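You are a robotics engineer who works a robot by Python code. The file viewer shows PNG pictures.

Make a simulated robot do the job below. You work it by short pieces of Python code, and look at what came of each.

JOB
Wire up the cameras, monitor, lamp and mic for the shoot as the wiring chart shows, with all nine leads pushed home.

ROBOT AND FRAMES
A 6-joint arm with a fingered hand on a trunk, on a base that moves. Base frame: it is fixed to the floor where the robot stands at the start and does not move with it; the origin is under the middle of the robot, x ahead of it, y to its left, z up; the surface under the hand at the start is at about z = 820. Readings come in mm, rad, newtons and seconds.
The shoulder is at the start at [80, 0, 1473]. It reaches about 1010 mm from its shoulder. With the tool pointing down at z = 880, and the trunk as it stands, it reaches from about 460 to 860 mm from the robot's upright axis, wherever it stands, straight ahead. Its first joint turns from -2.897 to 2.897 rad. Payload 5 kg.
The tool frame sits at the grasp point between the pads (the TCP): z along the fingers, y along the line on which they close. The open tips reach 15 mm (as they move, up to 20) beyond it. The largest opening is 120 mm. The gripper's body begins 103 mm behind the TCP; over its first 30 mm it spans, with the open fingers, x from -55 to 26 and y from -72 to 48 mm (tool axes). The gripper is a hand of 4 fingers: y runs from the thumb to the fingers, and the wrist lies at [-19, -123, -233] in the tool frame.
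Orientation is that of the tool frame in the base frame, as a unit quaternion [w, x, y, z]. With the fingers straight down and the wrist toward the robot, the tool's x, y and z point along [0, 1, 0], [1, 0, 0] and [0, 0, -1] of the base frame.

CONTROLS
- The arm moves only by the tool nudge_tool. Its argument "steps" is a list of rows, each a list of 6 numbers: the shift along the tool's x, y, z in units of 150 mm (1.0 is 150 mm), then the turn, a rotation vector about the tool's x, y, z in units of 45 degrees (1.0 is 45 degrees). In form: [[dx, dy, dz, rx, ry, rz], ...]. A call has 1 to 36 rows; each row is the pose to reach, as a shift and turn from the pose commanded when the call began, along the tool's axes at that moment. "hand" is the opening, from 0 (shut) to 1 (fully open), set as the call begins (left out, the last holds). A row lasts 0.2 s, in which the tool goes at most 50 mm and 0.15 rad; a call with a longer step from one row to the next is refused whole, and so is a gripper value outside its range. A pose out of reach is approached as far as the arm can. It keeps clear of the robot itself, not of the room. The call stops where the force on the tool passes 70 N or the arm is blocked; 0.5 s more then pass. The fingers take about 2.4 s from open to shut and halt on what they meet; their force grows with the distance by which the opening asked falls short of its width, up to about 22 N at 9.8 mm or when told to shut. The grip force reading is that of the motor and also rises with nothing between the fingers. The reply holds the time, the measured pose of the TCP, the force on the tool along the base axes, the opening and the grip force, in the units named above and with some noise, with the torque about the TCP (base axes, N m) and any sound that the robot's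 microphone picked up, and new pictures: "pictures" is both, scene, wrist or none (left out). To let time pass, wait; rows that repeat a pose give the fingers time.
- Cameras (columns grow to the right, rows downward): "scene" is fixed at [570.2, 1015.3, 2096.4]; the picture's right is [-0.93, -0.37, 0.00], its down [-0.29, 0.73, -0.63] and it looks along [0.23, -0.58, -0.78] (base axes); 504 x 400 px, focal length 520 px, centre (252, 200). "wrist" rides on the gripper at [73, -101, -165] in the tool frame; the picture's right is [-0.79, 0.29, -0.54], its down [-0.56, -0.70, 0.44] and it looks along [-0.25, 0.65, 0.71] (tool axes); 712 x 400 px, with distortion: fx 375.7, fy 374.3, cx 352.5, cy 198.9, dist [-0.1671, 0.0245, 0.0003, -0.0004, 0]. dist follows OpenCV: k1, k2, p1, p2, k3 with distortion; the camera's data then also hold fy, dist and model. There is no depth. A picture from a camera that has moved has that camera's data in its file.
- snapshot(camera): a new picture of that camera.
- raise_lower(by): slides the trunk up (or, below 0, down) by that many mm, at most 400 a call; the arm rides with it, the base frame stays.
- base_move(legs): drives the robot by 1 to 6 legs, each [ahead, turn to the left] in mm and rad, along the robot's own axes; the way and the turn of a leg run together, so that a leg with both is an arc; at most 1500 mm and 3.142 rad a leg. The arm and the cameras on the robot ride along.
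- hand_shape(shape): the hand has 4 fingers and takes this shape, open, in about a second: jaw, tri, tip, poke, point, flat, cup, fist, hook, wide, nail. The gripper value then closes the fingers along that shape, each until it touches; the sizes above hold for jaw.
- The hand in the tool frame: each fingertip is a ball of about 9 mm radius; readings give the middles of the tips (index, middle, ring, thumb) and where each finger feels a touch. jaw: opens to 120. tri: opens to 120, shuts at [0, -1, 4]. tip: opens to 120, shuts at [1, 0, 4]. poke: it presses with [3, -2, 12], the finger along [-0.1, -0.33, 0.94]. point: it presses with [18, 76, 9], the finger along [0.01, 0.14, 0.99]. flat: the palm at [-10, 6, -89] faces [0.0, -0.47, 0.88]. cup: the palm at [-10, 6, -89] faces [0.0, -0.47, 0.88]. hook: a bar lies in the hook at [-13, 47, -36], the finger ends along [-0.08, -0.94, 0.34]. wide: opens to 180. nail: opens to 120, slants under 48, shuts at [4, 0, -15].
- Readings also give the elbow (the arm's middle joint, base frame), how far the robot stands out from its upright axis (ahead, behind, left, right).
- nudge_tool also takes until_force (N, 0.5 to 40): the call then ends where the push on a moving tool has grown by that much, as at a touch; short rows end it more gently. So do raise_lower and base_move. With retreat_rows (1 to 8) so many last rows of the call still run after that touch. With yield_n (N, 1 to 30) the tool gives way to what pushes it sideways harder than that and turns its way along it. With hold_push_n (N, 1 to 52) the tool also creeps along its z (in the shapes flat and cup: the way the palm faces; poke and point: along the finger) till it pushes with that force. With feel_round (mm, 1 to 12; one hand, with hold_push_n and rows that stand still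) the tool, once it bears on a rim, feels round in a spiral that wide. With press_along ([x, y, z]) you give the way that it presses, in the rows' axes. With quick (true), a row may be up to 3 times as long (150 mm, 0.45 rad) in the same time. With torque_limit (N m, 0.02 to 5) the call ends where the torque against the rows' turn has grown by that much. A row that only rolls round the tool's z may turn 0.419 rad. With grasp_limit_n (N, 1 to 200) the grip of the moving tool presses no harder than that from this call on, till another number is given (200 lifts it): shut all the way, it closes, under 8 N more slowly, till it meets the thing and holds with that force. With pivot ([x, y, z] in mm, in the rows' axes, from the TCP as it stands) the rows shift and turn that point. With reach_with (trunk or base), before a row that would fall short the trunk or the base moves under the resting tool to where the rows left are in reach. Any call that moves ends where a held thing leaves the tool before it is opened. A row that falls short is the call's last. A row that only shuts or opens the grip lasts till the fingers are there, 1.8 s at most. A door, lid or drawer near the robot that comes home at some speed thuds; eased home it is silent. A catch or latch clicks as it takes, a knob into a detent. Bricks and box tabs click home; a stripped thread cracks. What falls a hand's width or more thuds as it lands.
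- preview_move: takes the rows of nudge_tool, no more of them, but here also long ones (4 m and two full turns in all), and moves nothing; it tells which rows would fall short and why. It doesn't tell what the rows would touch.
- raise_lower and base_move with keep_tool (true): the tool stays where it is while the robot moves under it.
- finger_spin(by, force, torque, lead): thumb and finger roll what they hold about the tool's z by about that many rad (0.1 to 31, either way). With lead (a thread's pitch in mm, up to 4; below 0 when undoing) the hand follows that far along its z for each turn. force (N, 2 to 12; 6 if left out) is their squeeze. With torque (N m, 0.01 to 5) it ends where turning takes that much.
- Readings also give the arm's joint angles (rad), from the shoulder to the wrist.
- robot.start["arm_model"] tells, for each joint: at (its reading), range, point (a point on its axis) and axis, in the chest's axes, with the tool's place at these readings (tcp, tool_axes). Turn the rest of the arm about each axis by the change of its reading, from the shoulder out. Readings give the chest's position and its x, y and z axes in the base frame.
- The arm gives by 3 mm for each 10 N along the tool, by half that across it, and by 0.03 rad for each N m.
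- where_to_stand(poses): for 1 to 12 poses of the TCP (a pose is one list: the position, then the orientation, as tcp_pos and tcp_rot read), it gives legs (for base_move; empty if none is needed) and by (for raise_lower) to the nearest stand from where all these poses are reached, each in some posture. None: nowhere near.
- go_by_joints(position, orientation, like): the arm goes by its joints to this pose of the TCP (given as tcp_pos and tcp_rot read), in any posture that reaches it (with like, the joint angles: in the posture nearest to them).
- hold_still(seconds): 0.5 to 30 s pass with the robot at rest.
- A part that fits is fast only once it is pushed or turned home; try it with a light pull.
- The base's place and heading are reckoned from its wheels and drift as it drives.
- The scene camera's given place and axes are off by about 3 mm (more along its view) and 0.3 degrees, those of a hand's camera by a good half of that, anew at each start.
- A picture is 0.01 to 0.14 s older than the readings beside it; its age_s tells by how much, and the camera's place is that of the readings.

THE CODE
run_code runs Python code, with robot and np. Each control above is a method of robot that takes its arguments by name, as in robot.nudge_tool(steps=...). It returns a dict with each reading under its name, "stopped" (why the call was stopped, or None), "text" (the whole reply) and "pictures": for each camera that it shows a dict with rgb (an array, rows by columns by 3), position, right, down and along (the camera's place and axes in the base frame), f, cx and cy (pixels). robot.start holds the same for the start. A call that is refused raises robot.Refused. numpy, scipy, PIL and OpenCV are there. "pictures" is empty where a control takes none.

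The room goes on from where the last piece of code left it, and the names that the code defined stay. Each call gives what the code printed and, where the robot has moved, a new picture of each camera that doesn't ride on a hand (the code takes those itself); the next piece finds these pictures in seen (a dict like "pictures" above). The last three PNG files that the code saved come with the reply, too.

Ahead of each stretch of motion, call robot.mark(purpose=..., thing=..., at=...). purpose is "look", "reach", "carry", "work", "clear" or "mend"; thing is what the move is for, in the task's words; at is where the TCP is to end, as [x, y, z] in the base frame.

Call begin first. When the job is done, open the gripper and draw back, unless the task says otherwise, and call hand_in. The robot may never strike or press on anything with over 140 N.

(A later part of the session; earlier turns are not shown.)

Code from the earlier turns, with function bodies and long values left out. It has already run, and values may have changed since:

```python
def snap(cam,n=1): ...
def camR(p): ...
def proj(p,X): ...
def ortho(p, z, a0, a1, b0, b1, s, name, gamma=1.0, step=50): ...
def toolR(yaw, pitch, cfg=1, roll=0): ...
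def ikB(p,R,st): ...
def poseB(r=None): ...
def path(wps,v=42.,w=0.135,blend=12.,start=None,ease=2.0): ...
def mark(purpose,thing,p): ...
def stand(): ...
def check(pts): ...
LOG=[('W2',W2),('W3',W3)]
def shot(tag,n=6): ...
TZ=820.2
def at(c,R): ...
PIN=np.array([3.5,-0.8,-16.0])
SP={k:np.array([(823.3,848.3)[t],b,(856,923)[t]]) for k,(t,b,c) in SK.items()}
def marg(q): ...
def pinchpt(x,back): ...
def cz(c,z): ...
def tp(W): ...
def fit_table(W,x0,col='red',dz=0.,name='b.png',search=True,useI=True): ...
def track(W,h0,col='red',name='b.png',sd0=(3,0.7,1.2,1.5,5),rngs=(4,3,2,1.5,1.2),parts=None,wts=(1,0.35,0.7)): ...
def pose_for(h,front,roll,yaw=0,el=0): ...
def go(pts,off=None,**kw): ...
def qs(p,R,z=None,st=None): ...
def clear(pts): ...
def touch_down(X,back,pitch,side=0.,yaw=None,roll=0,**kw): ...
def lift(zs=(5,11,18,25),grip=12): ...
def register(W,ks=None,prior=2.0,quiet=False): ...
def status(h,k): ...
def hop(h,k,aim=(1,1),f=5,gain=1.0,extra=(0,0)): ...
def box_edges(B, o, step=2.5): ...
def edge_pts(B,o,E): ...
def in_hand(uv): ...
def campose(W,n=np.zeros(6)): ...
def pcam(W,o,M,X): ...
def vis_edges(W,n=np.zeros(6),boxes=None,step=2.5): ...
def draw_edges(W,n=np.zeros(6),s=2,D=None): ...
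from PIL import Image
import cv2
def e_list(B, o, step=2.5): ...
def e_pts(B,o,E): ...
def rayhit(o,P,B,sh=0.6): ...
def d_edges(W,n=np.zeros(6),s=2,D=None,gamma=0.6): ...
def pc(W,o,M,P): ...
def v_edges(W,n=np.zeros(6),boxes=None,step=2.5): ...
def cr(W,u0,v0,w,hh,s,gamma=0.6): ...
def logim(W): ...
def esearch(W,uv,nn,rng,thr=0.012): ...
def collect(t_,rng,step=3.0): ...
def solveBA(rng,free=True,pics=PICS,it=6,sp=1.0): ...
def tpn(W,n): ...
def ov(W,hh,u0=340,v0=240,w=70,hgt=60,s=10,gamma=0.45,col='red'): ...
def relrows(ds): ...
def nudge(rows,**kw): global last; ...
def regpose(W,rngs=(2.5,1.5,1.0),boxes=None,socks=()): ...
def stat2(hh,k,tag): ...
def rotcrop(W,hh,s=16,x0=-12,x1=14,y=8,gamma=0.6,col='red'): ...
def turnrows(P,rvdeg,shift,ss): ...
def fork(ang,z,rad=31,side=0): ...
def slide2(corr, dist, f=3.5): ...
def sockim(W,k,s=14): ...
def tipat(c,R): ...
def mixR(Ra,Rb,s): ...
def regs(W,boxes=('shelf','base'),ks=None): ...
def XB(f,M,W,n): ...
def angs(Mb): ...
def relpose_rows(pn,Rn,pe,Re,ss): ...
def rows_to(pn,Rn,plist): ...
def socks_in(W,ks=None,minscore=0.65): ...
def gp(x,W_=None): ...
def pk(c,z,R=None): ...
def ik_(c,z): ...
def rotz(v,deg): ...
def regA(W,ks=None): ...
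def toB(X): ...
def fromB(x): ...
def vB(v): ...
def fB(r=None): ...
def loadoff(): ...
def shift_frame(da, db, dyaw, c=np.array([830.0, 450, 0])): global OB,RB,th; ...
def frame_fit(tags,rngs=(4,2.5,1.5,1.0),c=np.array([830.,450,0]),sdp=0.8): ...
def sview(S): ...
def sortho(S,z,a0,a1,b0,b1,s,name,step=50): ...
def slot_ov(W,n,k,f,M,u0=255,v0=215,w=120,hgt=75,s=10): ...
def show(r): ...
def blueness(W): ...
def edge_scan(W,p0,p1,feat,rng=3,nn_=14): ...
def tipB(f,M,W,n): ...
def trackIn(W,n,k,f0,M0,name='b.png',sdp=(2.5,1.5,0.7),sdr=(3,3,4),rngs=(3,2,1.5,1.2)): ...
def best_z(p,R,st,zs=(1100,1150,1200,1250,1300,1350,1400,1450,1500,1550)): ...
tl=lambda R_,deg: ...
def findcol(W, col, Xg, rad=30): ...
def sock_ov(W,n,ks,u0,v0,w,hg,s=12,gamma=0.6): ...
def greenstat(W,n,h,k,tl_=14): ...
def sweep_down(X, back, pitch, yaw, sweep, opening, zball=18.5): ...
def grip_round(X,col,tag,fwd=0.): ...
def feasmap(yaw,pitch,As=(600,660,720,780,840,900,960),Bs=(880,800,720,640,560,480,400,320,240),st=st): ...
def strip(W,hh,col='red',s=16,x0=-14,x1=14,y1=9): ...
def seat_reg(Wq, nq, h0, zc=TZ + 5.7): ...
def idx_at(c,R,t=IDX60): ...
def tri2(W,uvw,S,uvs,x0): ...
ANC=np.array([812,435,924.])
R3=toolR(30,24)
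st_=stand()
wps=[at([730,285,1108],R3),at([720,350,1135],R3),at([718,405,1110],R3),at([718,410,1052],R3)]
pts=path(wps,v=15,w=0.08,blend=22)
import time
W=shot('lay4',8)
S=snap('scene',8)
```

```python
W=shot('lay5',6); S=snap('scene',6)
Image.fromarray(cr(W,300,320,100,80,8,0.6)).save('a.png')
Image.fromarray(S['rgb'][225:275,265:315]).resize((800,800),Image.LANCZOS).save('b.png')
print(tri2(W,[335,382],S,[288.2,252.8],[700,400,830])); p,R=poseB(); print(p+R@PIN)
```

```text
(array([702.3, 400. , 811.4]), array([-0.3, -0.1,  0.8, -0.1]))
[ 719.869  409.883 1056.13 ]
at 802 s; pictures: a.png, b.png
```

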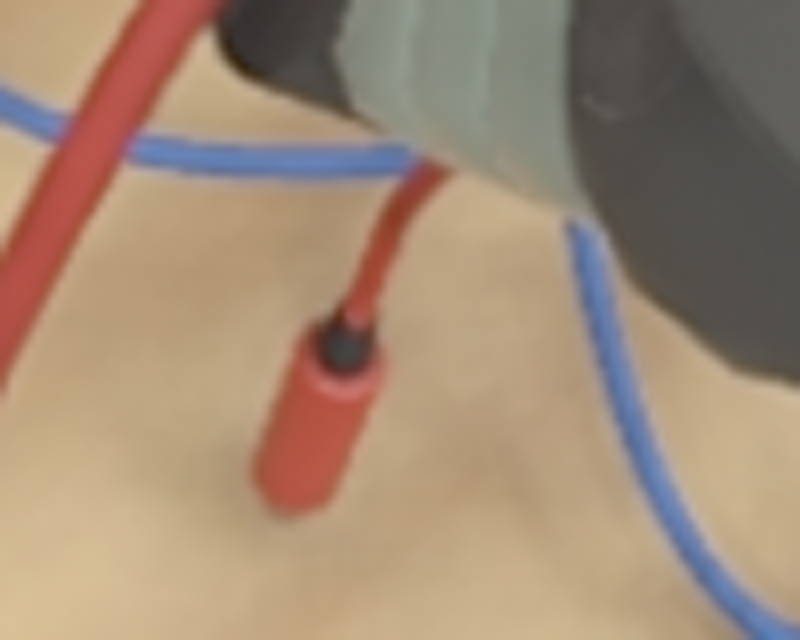

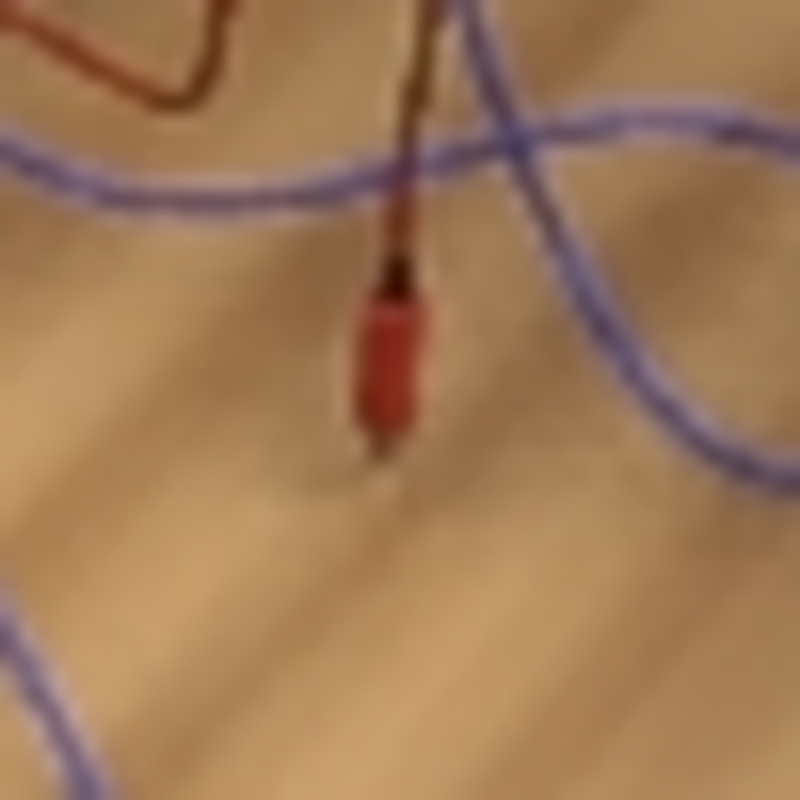

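```python
T0=np.array([698,400,TZ]); p,R=poseB(); c=p+R@PIN; h0_=c[:2]-T0[:2]; D=np.array([-0.135,0.991])
wps=[]
for s in np.linspace(0.12,1,12):
    phi=np.radians(78)*s; Rr=240-12*s**2; hh=h0_*(1-s)**1.5+D*Rr*np.sin(phi)
    z=np.sqrt(max(Rr**2-hh@hh,45**2)); wps.append(at([T0[0]+hh[0],T0[1]+hh[1],TZ+z],R3))
print(np.array([w[0]+R3@PIN for w in wps]).round())
pts=path(wps[:7],v=11,w=0.08,blend=8); check(pts)
go(pts)
W=shot('lay6',4); S=snap('scene',6)
Image.fromarray(W['rgb']).save('a.png')
sortho(S,TZ+5,580,850,300,700,2.5,'b.png')
```

```text
[[ 711.  447. 1055.]
 [ 705.  471. 1049.]
 [ 699.  494. 1040.]
 [ 694.  516. 1028.]
 [ 689.  537. 1014.]
 [ 684.  556.  998.]
 [ 680.  573.  980.]
 [ 677.  587.  959.]
 [ 674.  600.  938.]
 [ 671.  609.  915.]
 [ 669.  617.  892.]
 [ 668.  621.  867.]]
n 19 qmin [ 0.59 -0.22  2.09  0.02 -1.56  0.41] qmax [ 0.87  0.19  2.3   0.21 -1.32  0.61] nan 0 maxstep 0.03
t 808.7 p [682.8 575.6 962.9] F [-0.5  0.4 -0.9] w 0.0 gf 10.2 stop
at 809 s; pictures: scene, a.png, b.png
```

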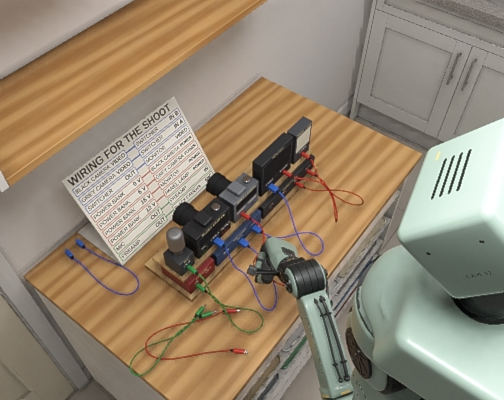

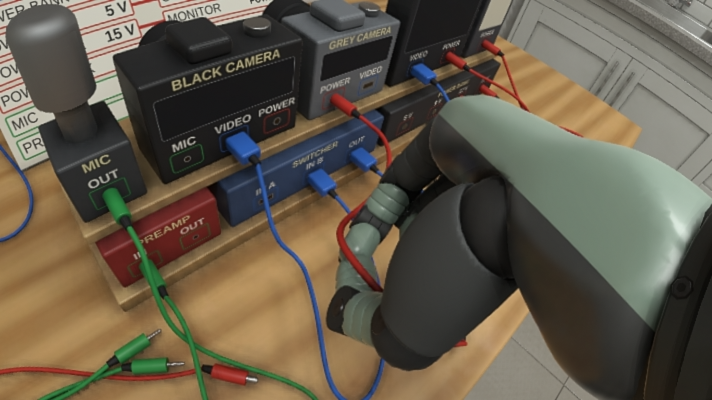

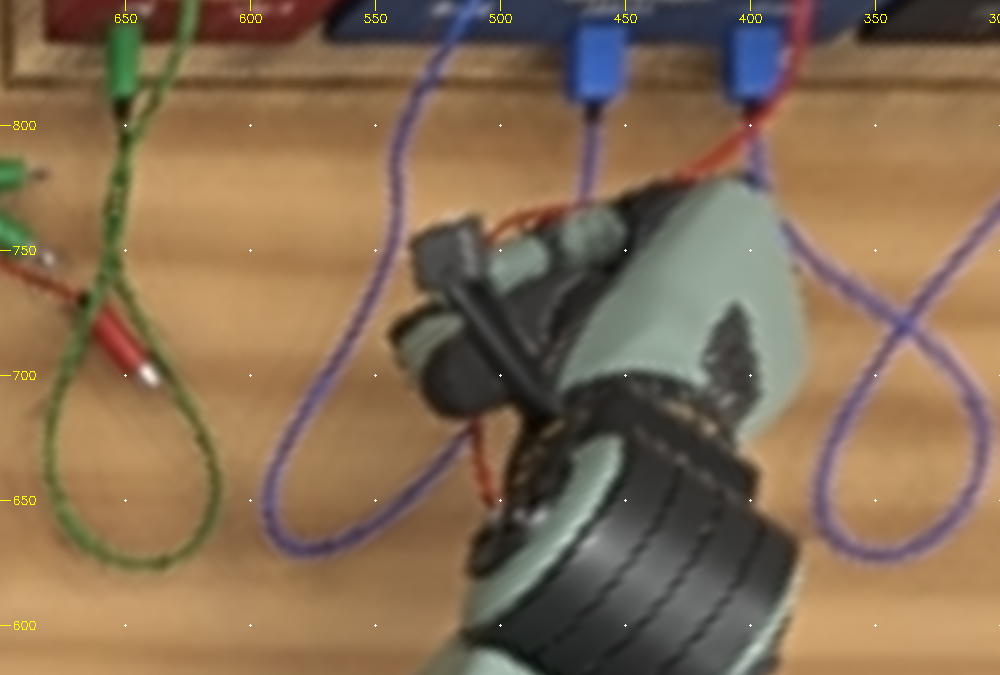

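```python
W=shot('lay7',8); S=snap('scene',8)
Image.fromarray(cr(W,330,200,170,190,6,0.6)).save('a.png')
Image.fromarray(S['rgb'][230:330,240:340]).resize((1000,1000),Image.LANCZOS).save('b.png')
ortho(W,TZ+5,560,760,380,640,4,'c.png')
```

```text
at 809 s; pictures: a.png, b.png, c.png
```

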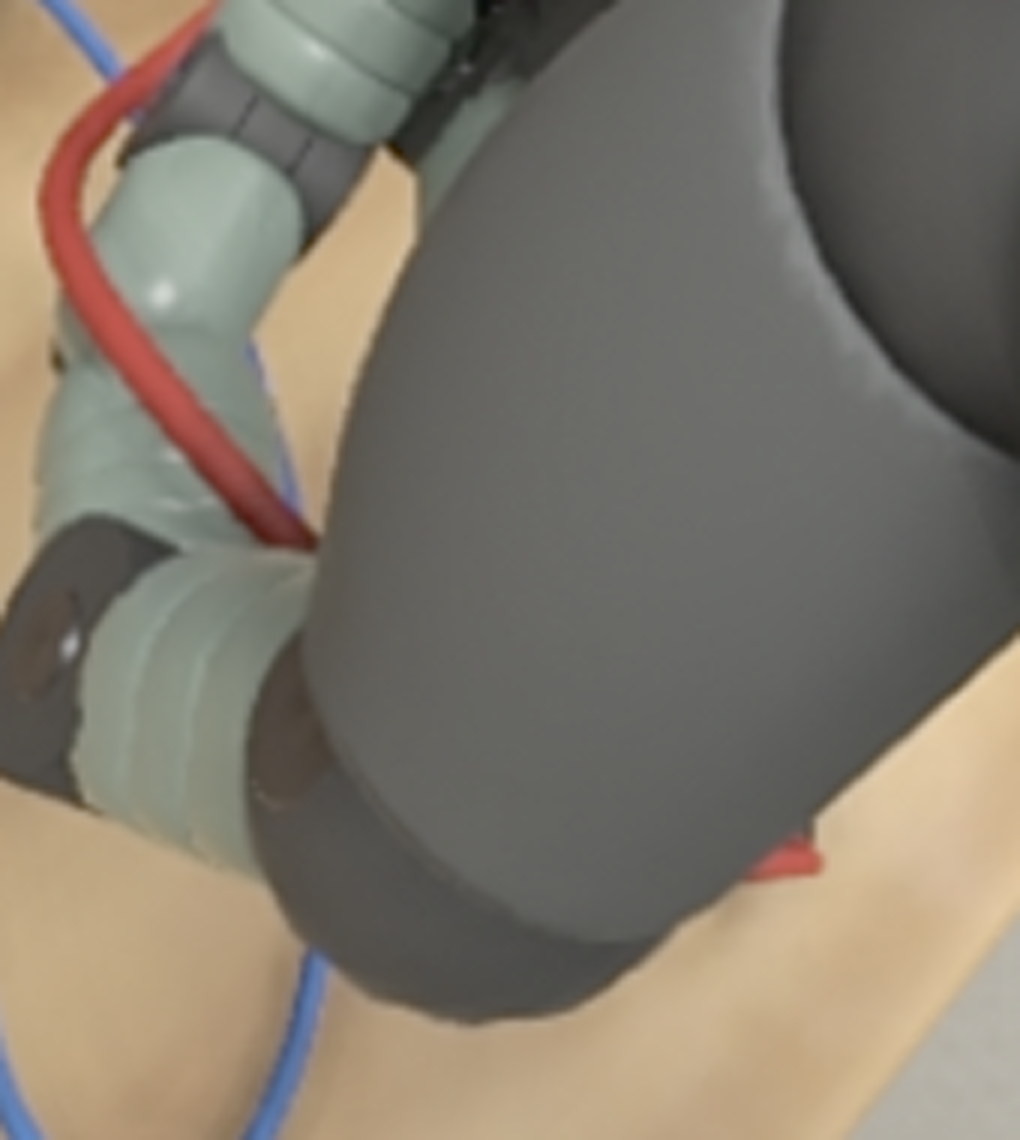

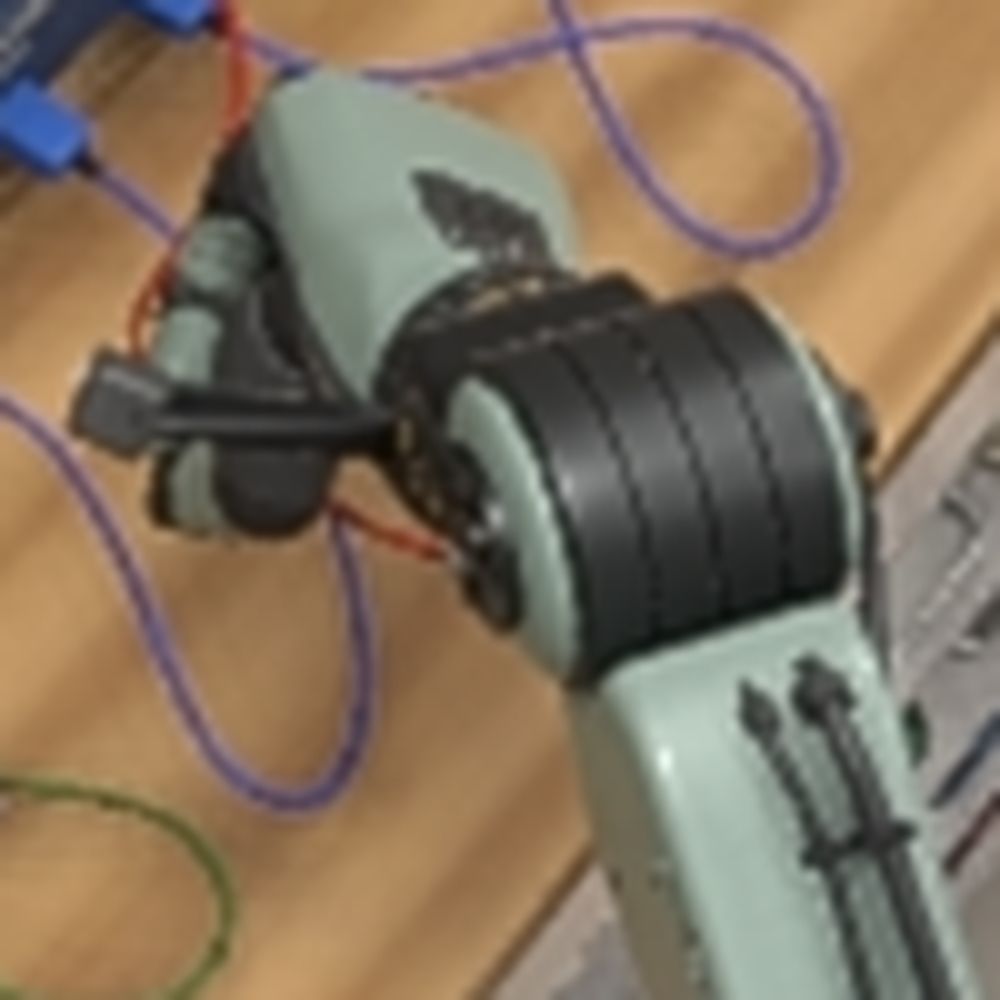

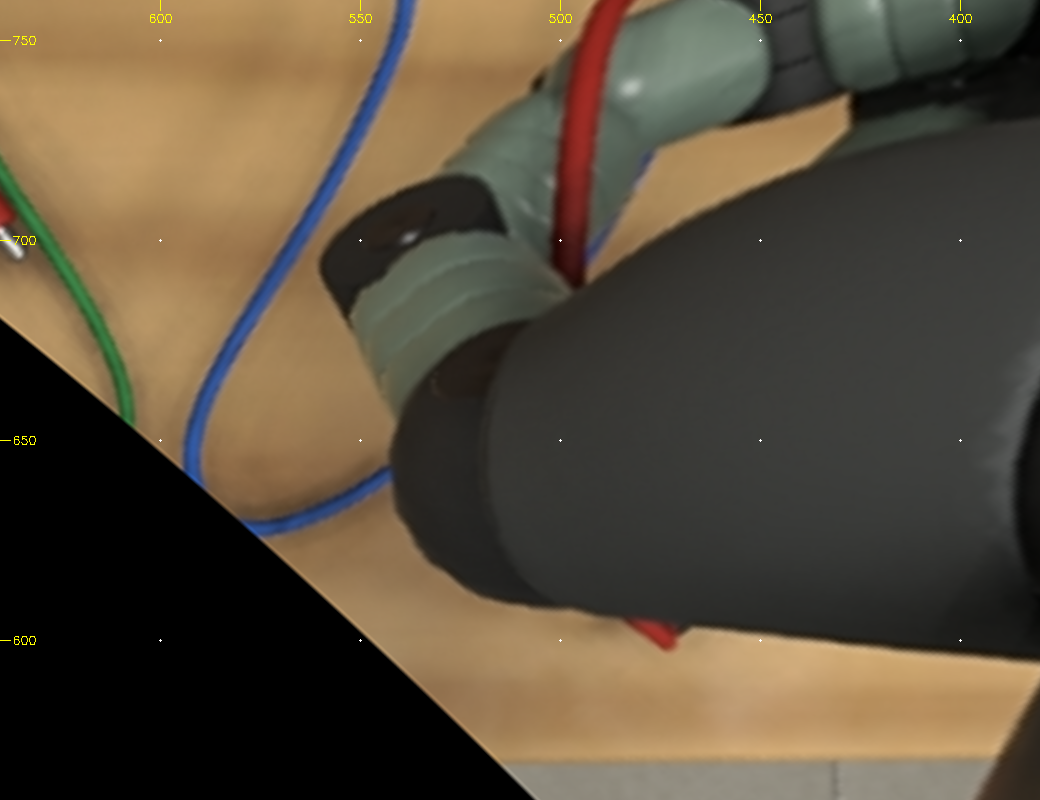

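```python
R4=toolR(35,24)
wps=[at([708,585,970],R3),at([742,596,940],R4)]
pts=path(wps,v=8,w=0.08,blend=8); check(pts); clear(pts)
go(pts)
W=shot('lay8',4); S=snap('scene',6)
Image.fromarray(W['rgb']).save('a.png')
sortho(S,TZ+5,560,850,380,700,3,'b.png')
```

```text
n 11 qmin [ 0.47 -0.22  2.09 -0.04 -1.31  0.63] qmax [ 0.58 -0.14  2.28  0.01 -1.2   0.69] nan 0 maxstep 0.02
clearance cam, wrist, body [174. 238.  94.] at rows [10 10 10]
t 811.3 p [745.8 596.6 921.8] F [-0.4 -0.5 -0.6] w 0.0 gf 10.0 stop
at 811 s; pictures: scene, a.png, b.png
```

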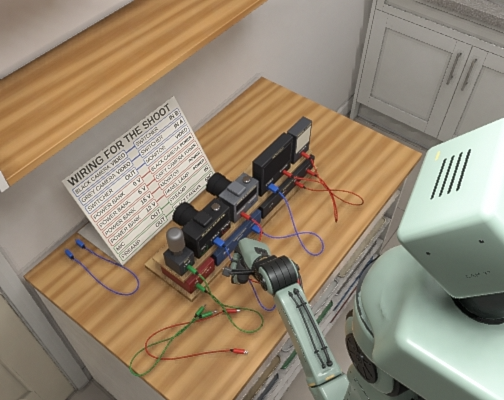

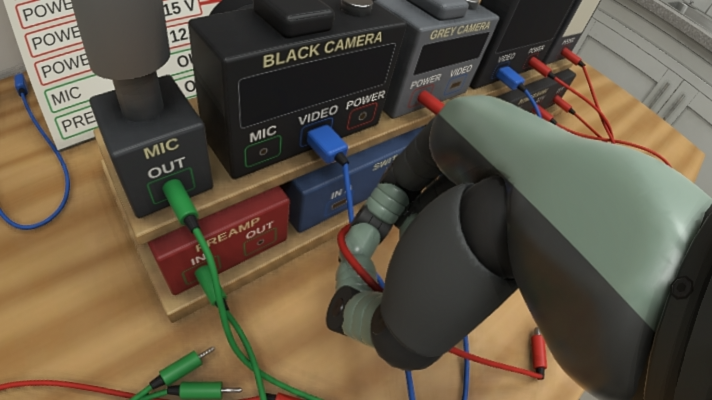

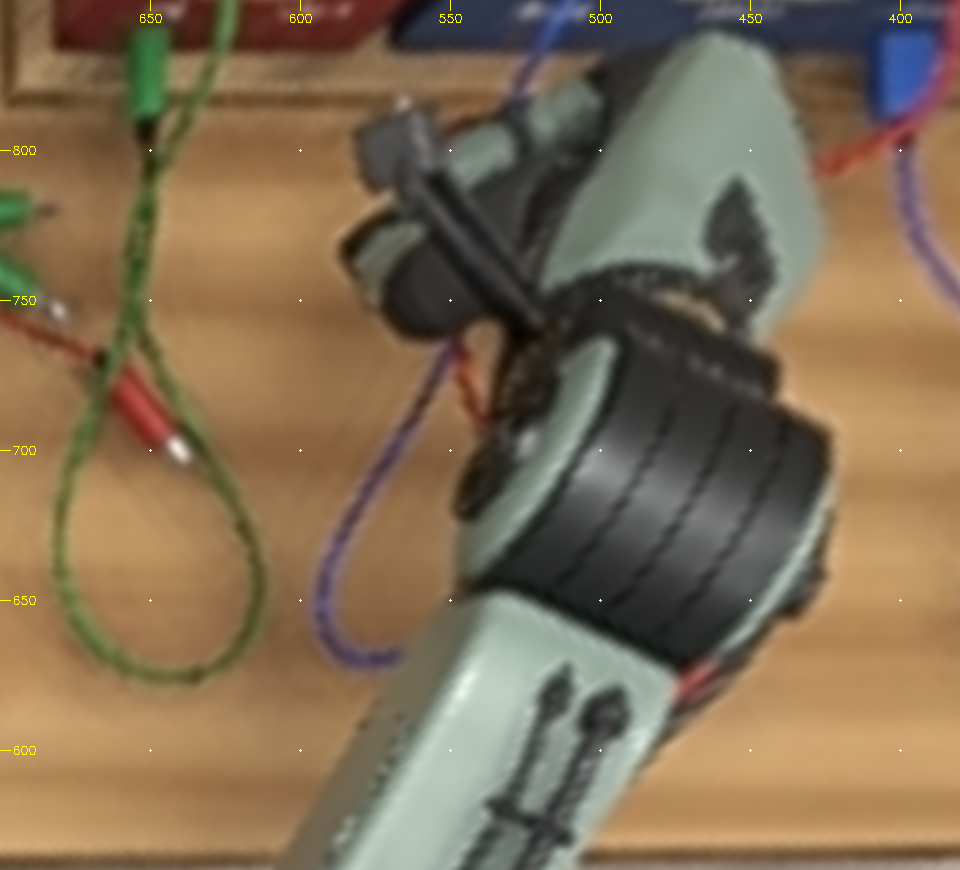

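```python
W=shot('lay9',8)
ortho(W,TZ+5,560,760,380,640,4,'a.png')
Xg=findcol(W,'red',[635,452,-45],30); print(Xg)
X=fit_table(W,Xg,'red')
```

```text
[634.168 451.388 -51.189]
Traceback (most recent call last):
  File "code400", line 4, in <module>
    X=fit_table(W,Xg,'red')
  File "code110", line 15, in fit_table
    _,x,e,D,sd=best; X=np.array([x[0],x[1],TZ+5.5+dz,x[2],0]); print('table',X.round(1),'res',round(e,2),'n',sum(len(d[2]) for d in D))
    ^^^^^^^^^^
TypeError: cannot unpack non-iterable NoneType object
at 811 s; pictures: a.png
```

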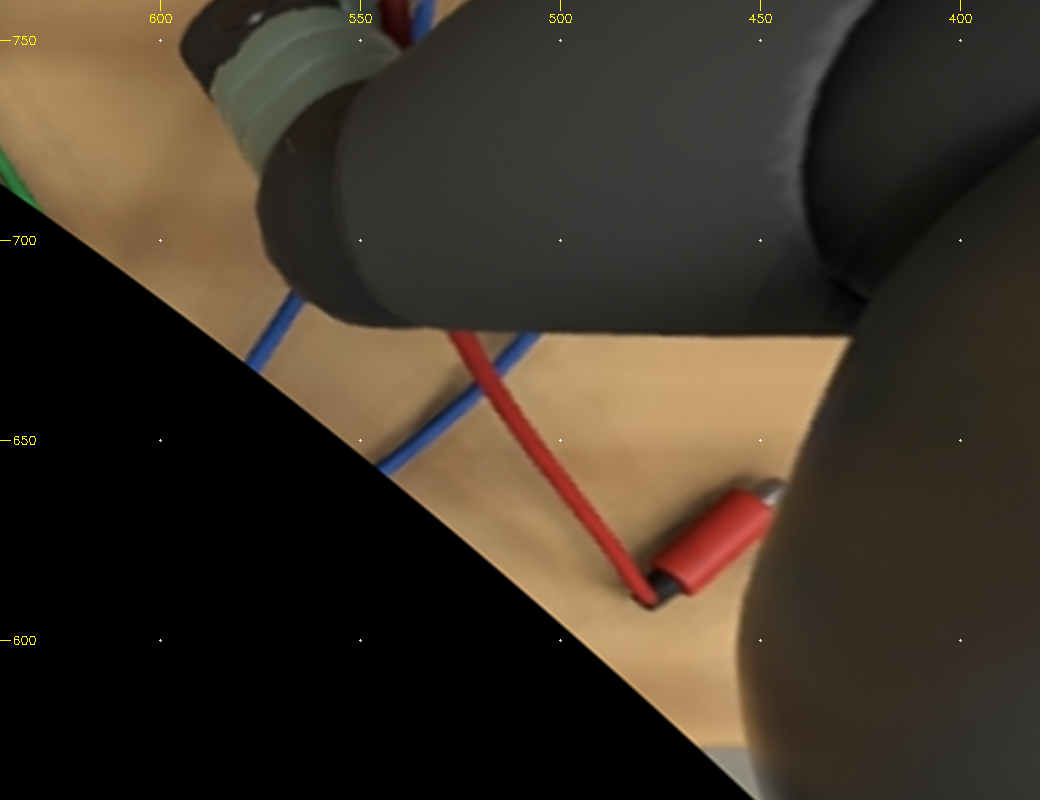

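```python
wps=[at([758,603,912],R4),at([770,607,880],R4)]
pts=path(wps,v=9,w=0.08,blend=8); check(pts); clear(pts)
go(pts,until_force=4)
W=shot('lay10',4); Image.fromarray(W['rgb']).save('a.png')
S=snap('scene',6); sortho(S,TZ+5,560,850,380,700,3,'b.png')
```

```text
n 9 qmin [ 0.4  -0.13  1.89 -0.06 -1.19  0.65] qmax [ 0.46 -0.11  2.08 -0.02 -1.03  0.73] nan 0 maxstep 0.03
clearance cam, wrist, body [125. 194.  62.] at rows [8 8 8]
t 814.5 p [774.4 607.6 865.5] F [-0.3 -0.1 -0.5] w 0.0 gf 10.5 stop
at 815 s; pictures: scene, a.png, b.png
```

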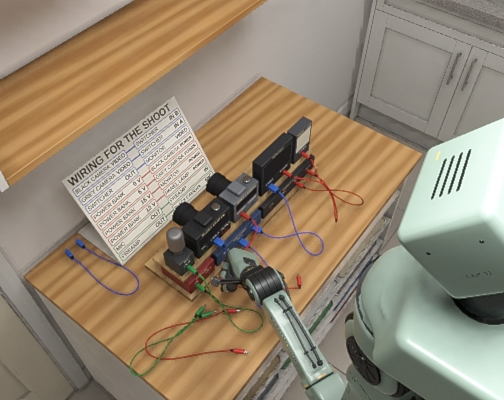

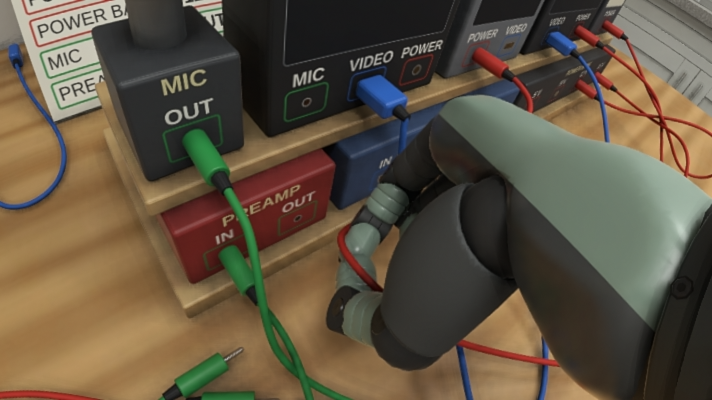

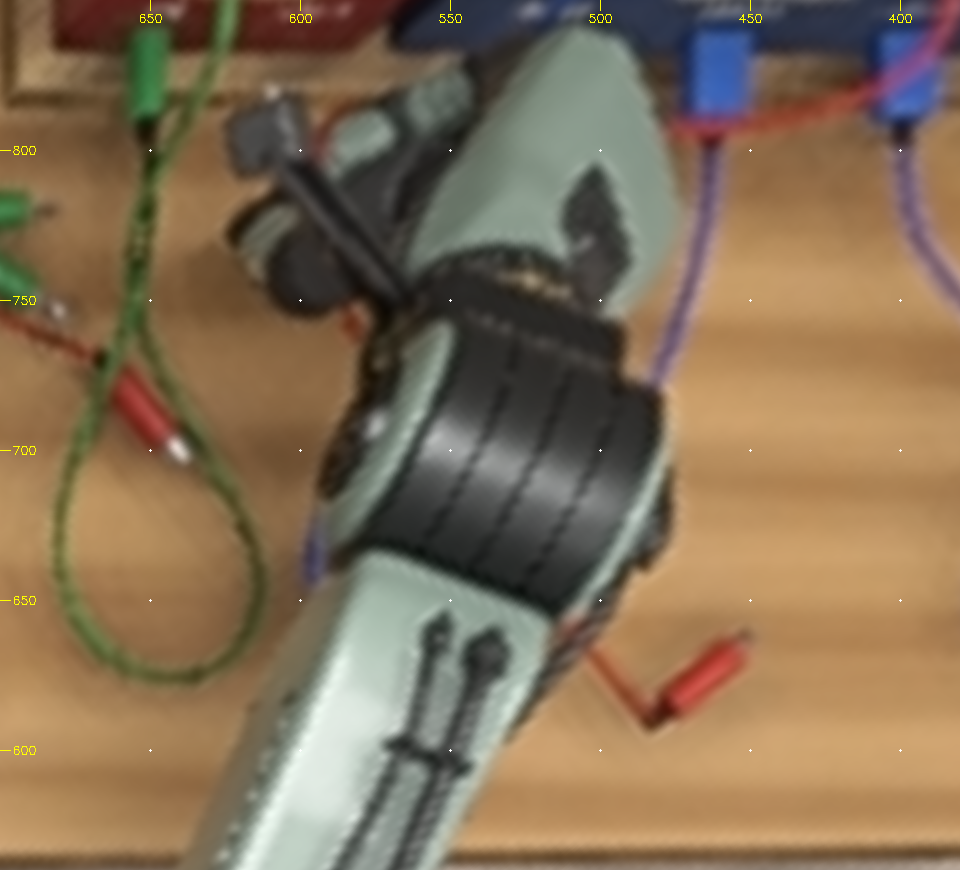

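```python
p,R=poseB()
pts=[(p+[0,-1,-3*i],R) for i in range(1,7)]+[(p+[0,-1,-18],R)]*2
mark('clear','red lead',pts[-1][0])
go(pts,hand=36/120)
W=shot('lay11',4); Image.fromarray(W['rgb']).save('a.png')
S=snap('scene',6); sortho(S,TZ+5,560,850,380,700,3,'b.png')
```

```text
t 816.4 p [772.7 608.5 848.7] F [-0.6 -0.6 -0.6] w 35.4 gf 0.0 stop 
   | mean F [-0.3  0.  -0. ]
at 816 s; pictures: scene, a.png, b.png
```

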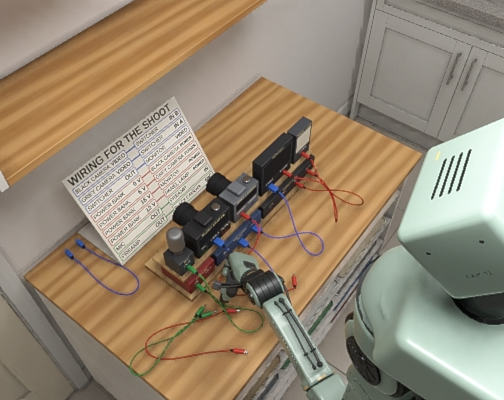

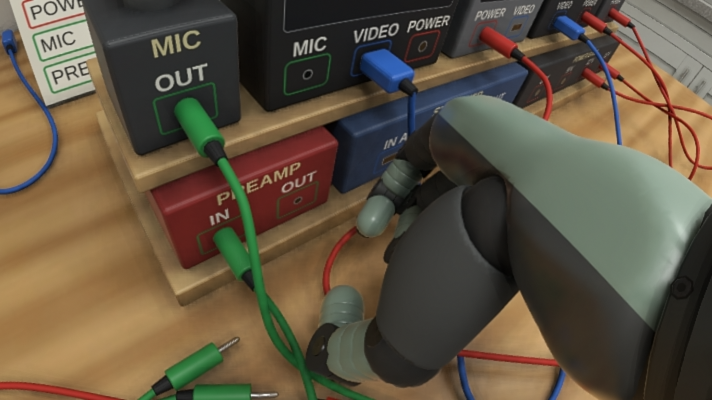

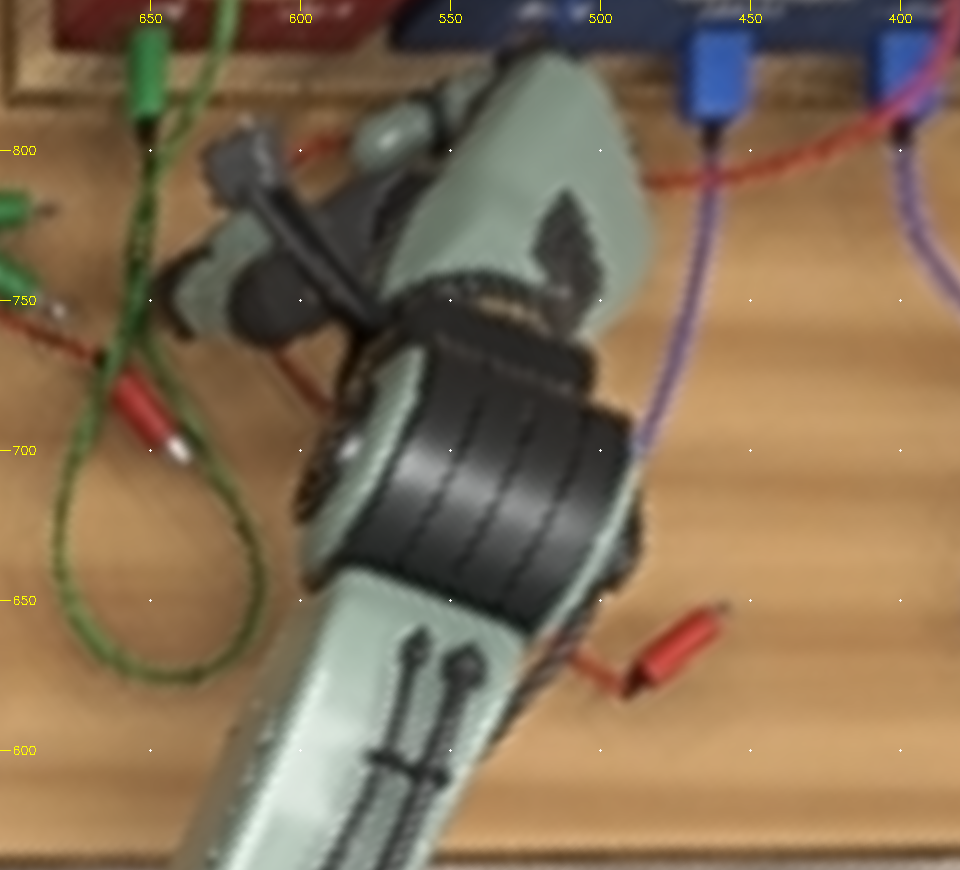

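```python
X=np.array([644,463,TZ+5.5,-50,0]); Rg_=toolR(-55,24); c=pinchpt(X,20.5)
print(qs(*at(cz(c,TZ+9),Rg_)))
p,R=poseB(); c0=p+R@PIN
wps=[at(c0+[-3,-5,45],R),at([700,545,925],toolR(-10,24)),at(cz(c,TZ+62),toolR(-52,24)),at(cz(c,TZ+32),Rg_)]
pts=path(wps,v=30,w=0.12,blend=9); check(pts); clear(pts)
mark('reach','red lead (free plug)',at(cz(c,TZ+9),Rg_)[0])
go(pts,hand=21/120)
W=shot('hov',8); Xg=findcol(W,'red',X[[0,1,3]],30); print(Xg)
Image.fromarray(cr(W,240,150,220,200,5,0.6)).save('a.png')
X=fit_table(W,Xg,'red')
```

```text
(array([ 0.36,  0.02,  1.6 , -0.75, -1.69,  2.26]), np.float64(0.32))
n 17 qmin [ 0.28 -0.15  1.67 -0.77 -1.75  0.71] qmax [ 0.42  0.02  2.04 -0.04 -1.02  2.21] nan 0 maxstep 0.14
clearance cam, wrist, body [106. 133.  64.] at rows [16 16  0]
t 820.2 p [632.3 474.9 836.5] F [ 1.1 -0.1 -0.4] w 20.8 gf 0.1 stop 
[649.96  460.274 -13.153]
table [645.  460.1 825.7 -22.6   0. ] res 0.22 n 63
at 820 s; pictures: scene, a.png, b.png
```

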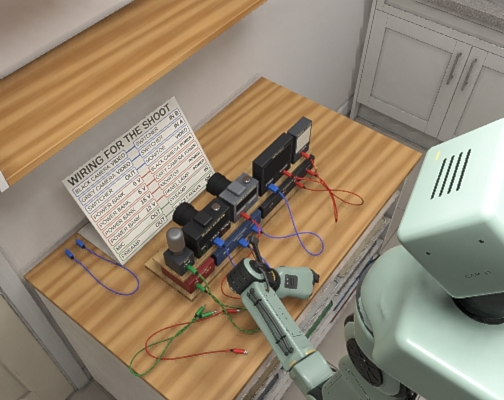

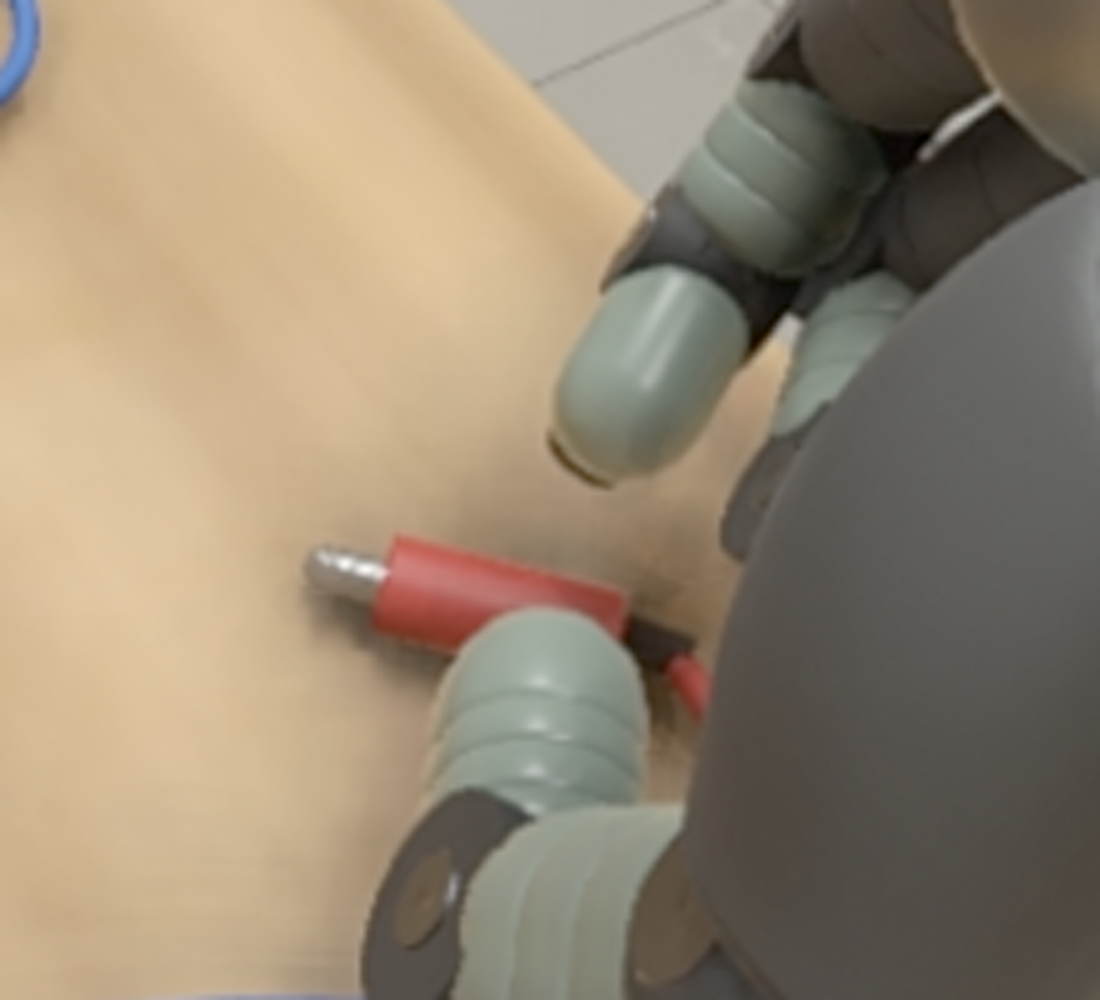

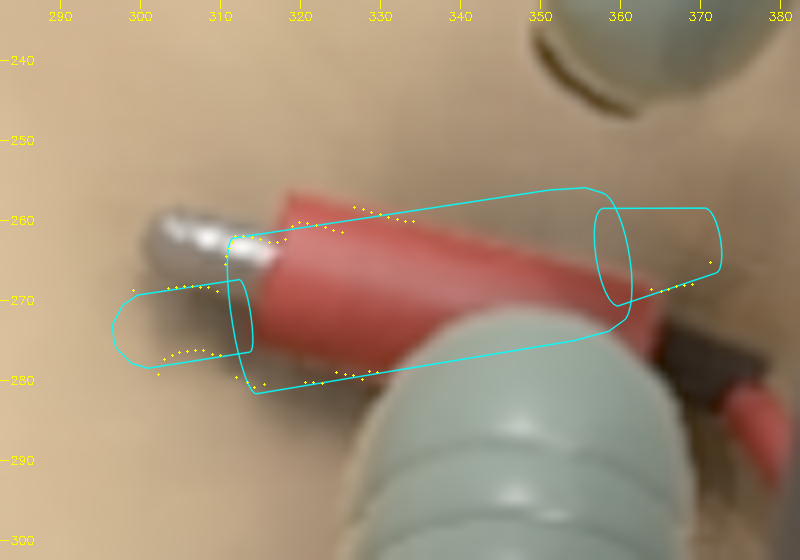

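```python
X=fit_table(W,[641.5,460.5,-49],'red')
Image.fromarray(W['rgb']).save('a.png')
```

```text
table [641.2 457.8 825.7 -49.4   0. ] res 0.09 n 111
at 820 s; pictures: b.png, a.png
```

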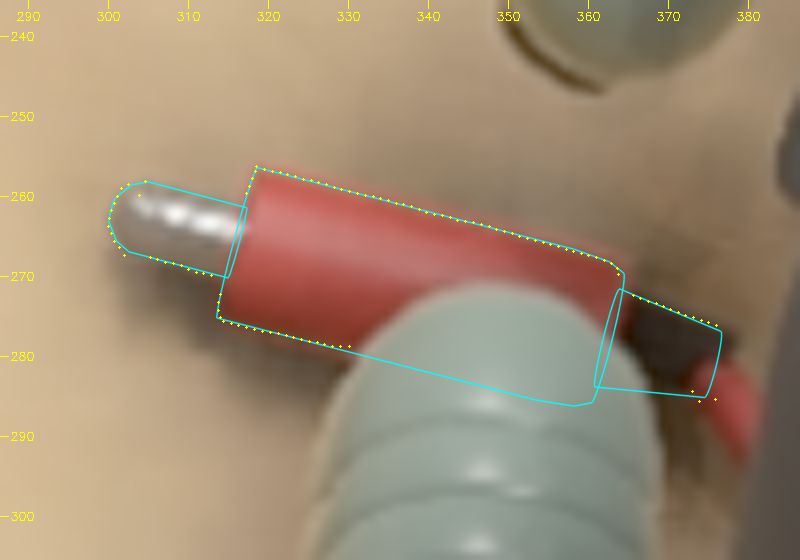

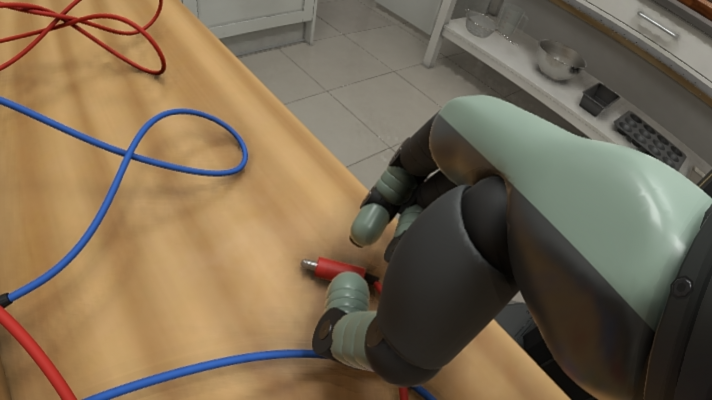

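```python
touch_down(X,20.0,24,0,X[3]-5)
h0=grip_round(X,'red','g5V')
```

```text
t 822.2 p [629.5 467.3 813.9] F [ 0.5 -0.6  0.6] w 20.8 gf 0.0 stop stopped in row 7: the force on the
   | touch: [[-1.0, 12.6, -7.5], -, -, -]
pinch [627.3 469.3 829.3] aim [628.1 472.9 825.7] tips z [7.9, 10.3]
t 823.5 p [629.1 469.3 814.2] F [0.2 0.5 3.1] w 5.8 gf 4.7 stop 
   | mean F [0.2 0.2 3.2]
   | touch: [[3.5, 3.4, -12.5], -, -, [2.5, -8.2, -11.3]]
t 824.4 p [629.1 469.4 814.1] F [1.7 0.7 3.1] w 4.9 gf 14.6 stop 
   | mean F [0.7 0.9 2.8]
   | touch: [[5.1, 4.1, -11.9], -, -, [5.5, -7.3, -10.8]]
table [641.4 458.1 826.2 -49.3   0. ] res 0.09 n 96
h [19.9 -3.5 -4.4 -5.2 23.8] back 18.3 axis-pin [-1.7  0.2  3.9]
at 824 s; pictures: scene, b.png, a.png
```

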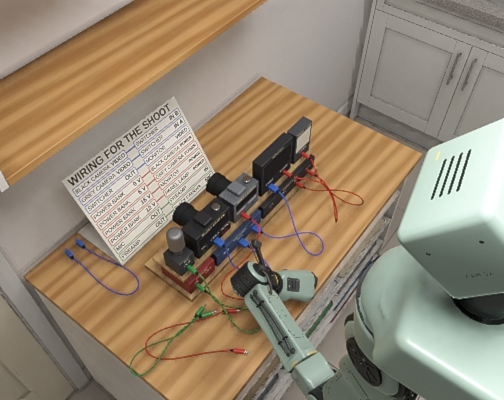

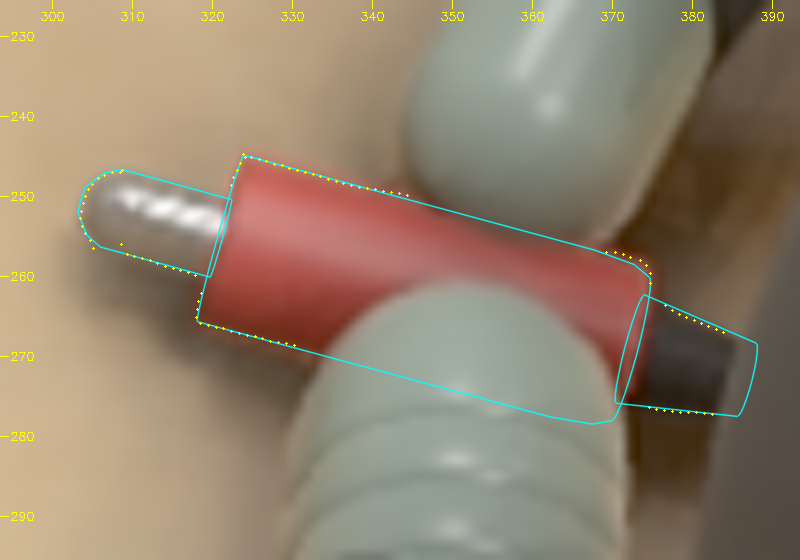

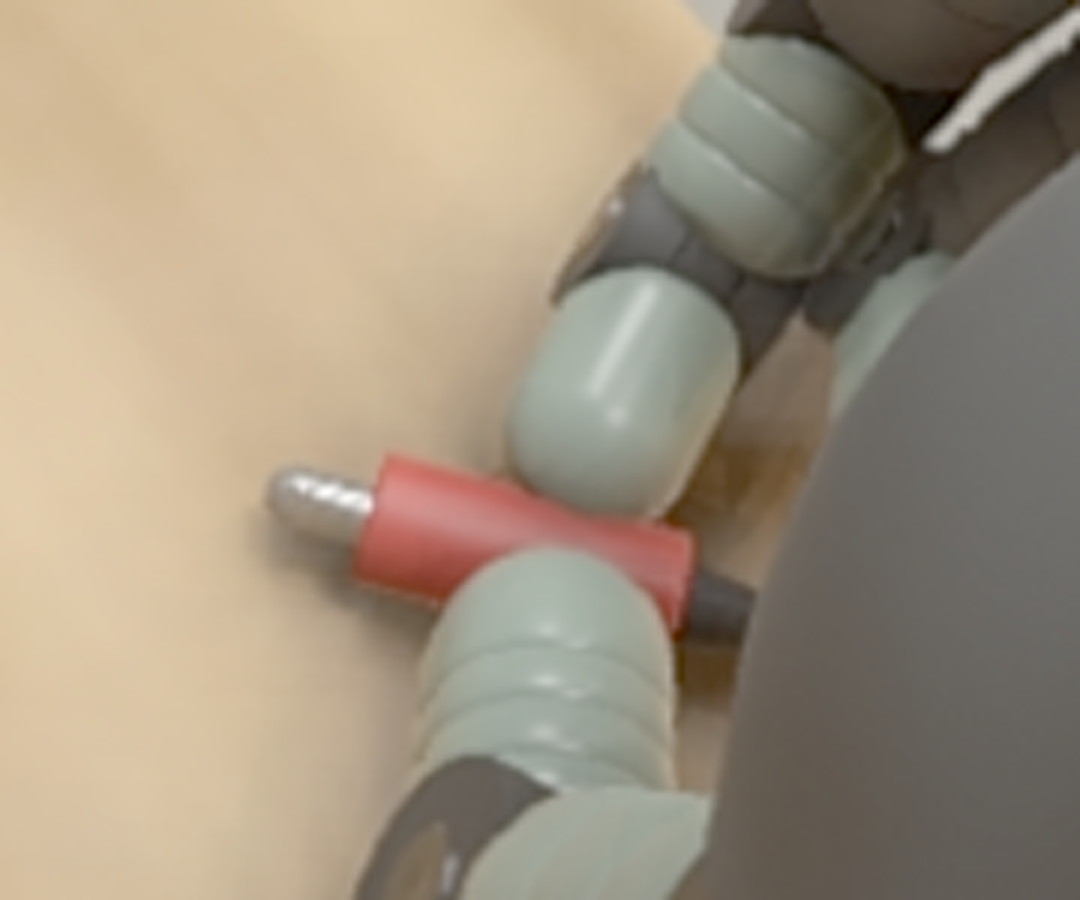

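```python
def getW(tag): return [w for t,w in LOG if t==tag][-1]
def cmask(W,col):
    im=W['f32']; r_,g_,b_=im[...,0],im[...,1],im[...,2]
    return {'green':(g_>r_*1.2)&(g_>b_*1.15),'red':(r_>g_*1.9)&(r_>b_*1.9),'blue':(b_>r_*1.35)&(b_>g_*1.1)}[col]
def hull3(Ws,col,box,step=2.0,need=None):
    G=np.stack(np.meshgrid(*[np.arange(l,h,step) for l,h in box],indexing='ij'),-1).reshape(-1,3); Xw=fromB(G); cnt=np.zeros(len(G))
    for W_ in Ws:
        m=cv2.dilate(cmask(W_,col).astype(np.uint8),np.ones((3,3),np.uint8)); uv=np.round(proj(W_,Xw)).astype(int)
        c=(Xw-np.array(W_['position']))@camR(W_); ok=(c[:,2]>0)&((c[:,0]**2+c[:,1]**2)<2.4*c[:,2]**2)&(uv[:,0]>=0)&(uv[:,0]<m.shape[1])&(uv[:,1]>=0)&(uv[:,1]<m.shape[0])
        v=np.zeros(len(G)); v[ok]=m[uv[ok,1],uv[ok,0]]; cnt+=v
    return G[cnt>=(need or len(Ws))]
P=hull3([getW('bight'),getW('lay1'),getW('ring3')],'blue',[(620,820),(260,430),(820,940)])
for a_ in range(800,620,-15):
    Q=P[np.abs(P[:,0]-a_)<1.1]
    if len(Q):
        from scipy.cluster.hierarchy import fclusterdata
        lab=fclusterdata(Q,6,criterion='distance') if len(Q)>1 else np.array([1])
        print(a_,[Q[lab==l].mean(0)[1:].round().tolist() for l in set(lab)])
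```

```text
800 [[308.0, 922.0], [413.0, 900.0]]
785 [[313.0, 920.0], [411.0, 858.0], [422.0, 936.0], [421.0, 899.0]]
770 [[319.0, 911.0], [411.0, 860.0]]
755 [[328.0, 902.0], [405.0, 860.0]]
740 [[338.0, 890.0], [396.0, 861.0]]
725 [[347.0, 878.0], [379.0, 858.0], [362.0, 824.0]]
710 [[363.0, 868.0]]
695 [[363.0, 858.0], [347.0, 871.0]]
680 [[334.0, 871.0]]
665 [[323.0, 860.0]]
650 [[320.0, 848.0]]
at 824 s; pictures: none, as the robot has not moved
```

```python
k='5V'
pf,Rf=pose_for(h0,SP[k]+[-25,0,0],0)
p,R=poseB(); c0=p+R@PIN; cf=pf+Rf@PIN; print(cf)
up=lift((5,11,18,25))
wps=[at(c0+[2,-5,60],R),at([665,405,925],toolR(-30,24)),at([745,364,922],Rf),at([766,364,cf[2]+4],Rf),at([772,335,cf[2]],Rf),(pf,Rf)]
pts=up+path(wps,v=17,w=0.1,blend=10,start=up[-1]); check(pts); clear(pts)
mark('carry','red lead to power bank 5 V',pf)
go(pts,grasp_limit_n=12,hand=0)
W=shot('a5V',10); Image.fromarray(W['rgb']).save('a.png')
n=regA(W); h=track(W,h0,'red'); greenstat(W,n,h,k,9.5)
```

```text
[778.959 323.486 860.635]
n 24 qmin [ 0.38  0.02  1.35 -0.77 -1.78  1.16] qmax [ 0.71  0.28  1.86 -0.37 -0.98  2.23] nan 0 maxstep 0.11
clearance cam, wrist, body [ 51. 125.  79.] at rows [23 23 23]
t 829.6 p [784.3 322.8 841.4] F [-0.   0.1  0.5] w 2.0 gf 5.1 stop 
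   | touch: [[1.8, 2.7, -11.2], -, -, [2.5, -7.9, -11.9]]
reg [-0.8  0.1 -0.3 -2.3  1.9 -0.8] sd [0.06 0.13 0.16] 0.12 252 [('GC_VID', [-0.1, -0.3])]
held [18.5 -3.6 -1.7 -5.4 25.6] res 0.07 | back 18.9 axis-pin [-2.4 -0.2  5. ] | bench [800.8 325.  850.4   0.5  -1.9]
front [-23.8    0.75  -6.59] tip [-14.31   0.82  -6.92] [ 0.4 -2. ]
at 830 s; pictures: scene, a.png, b.png
```

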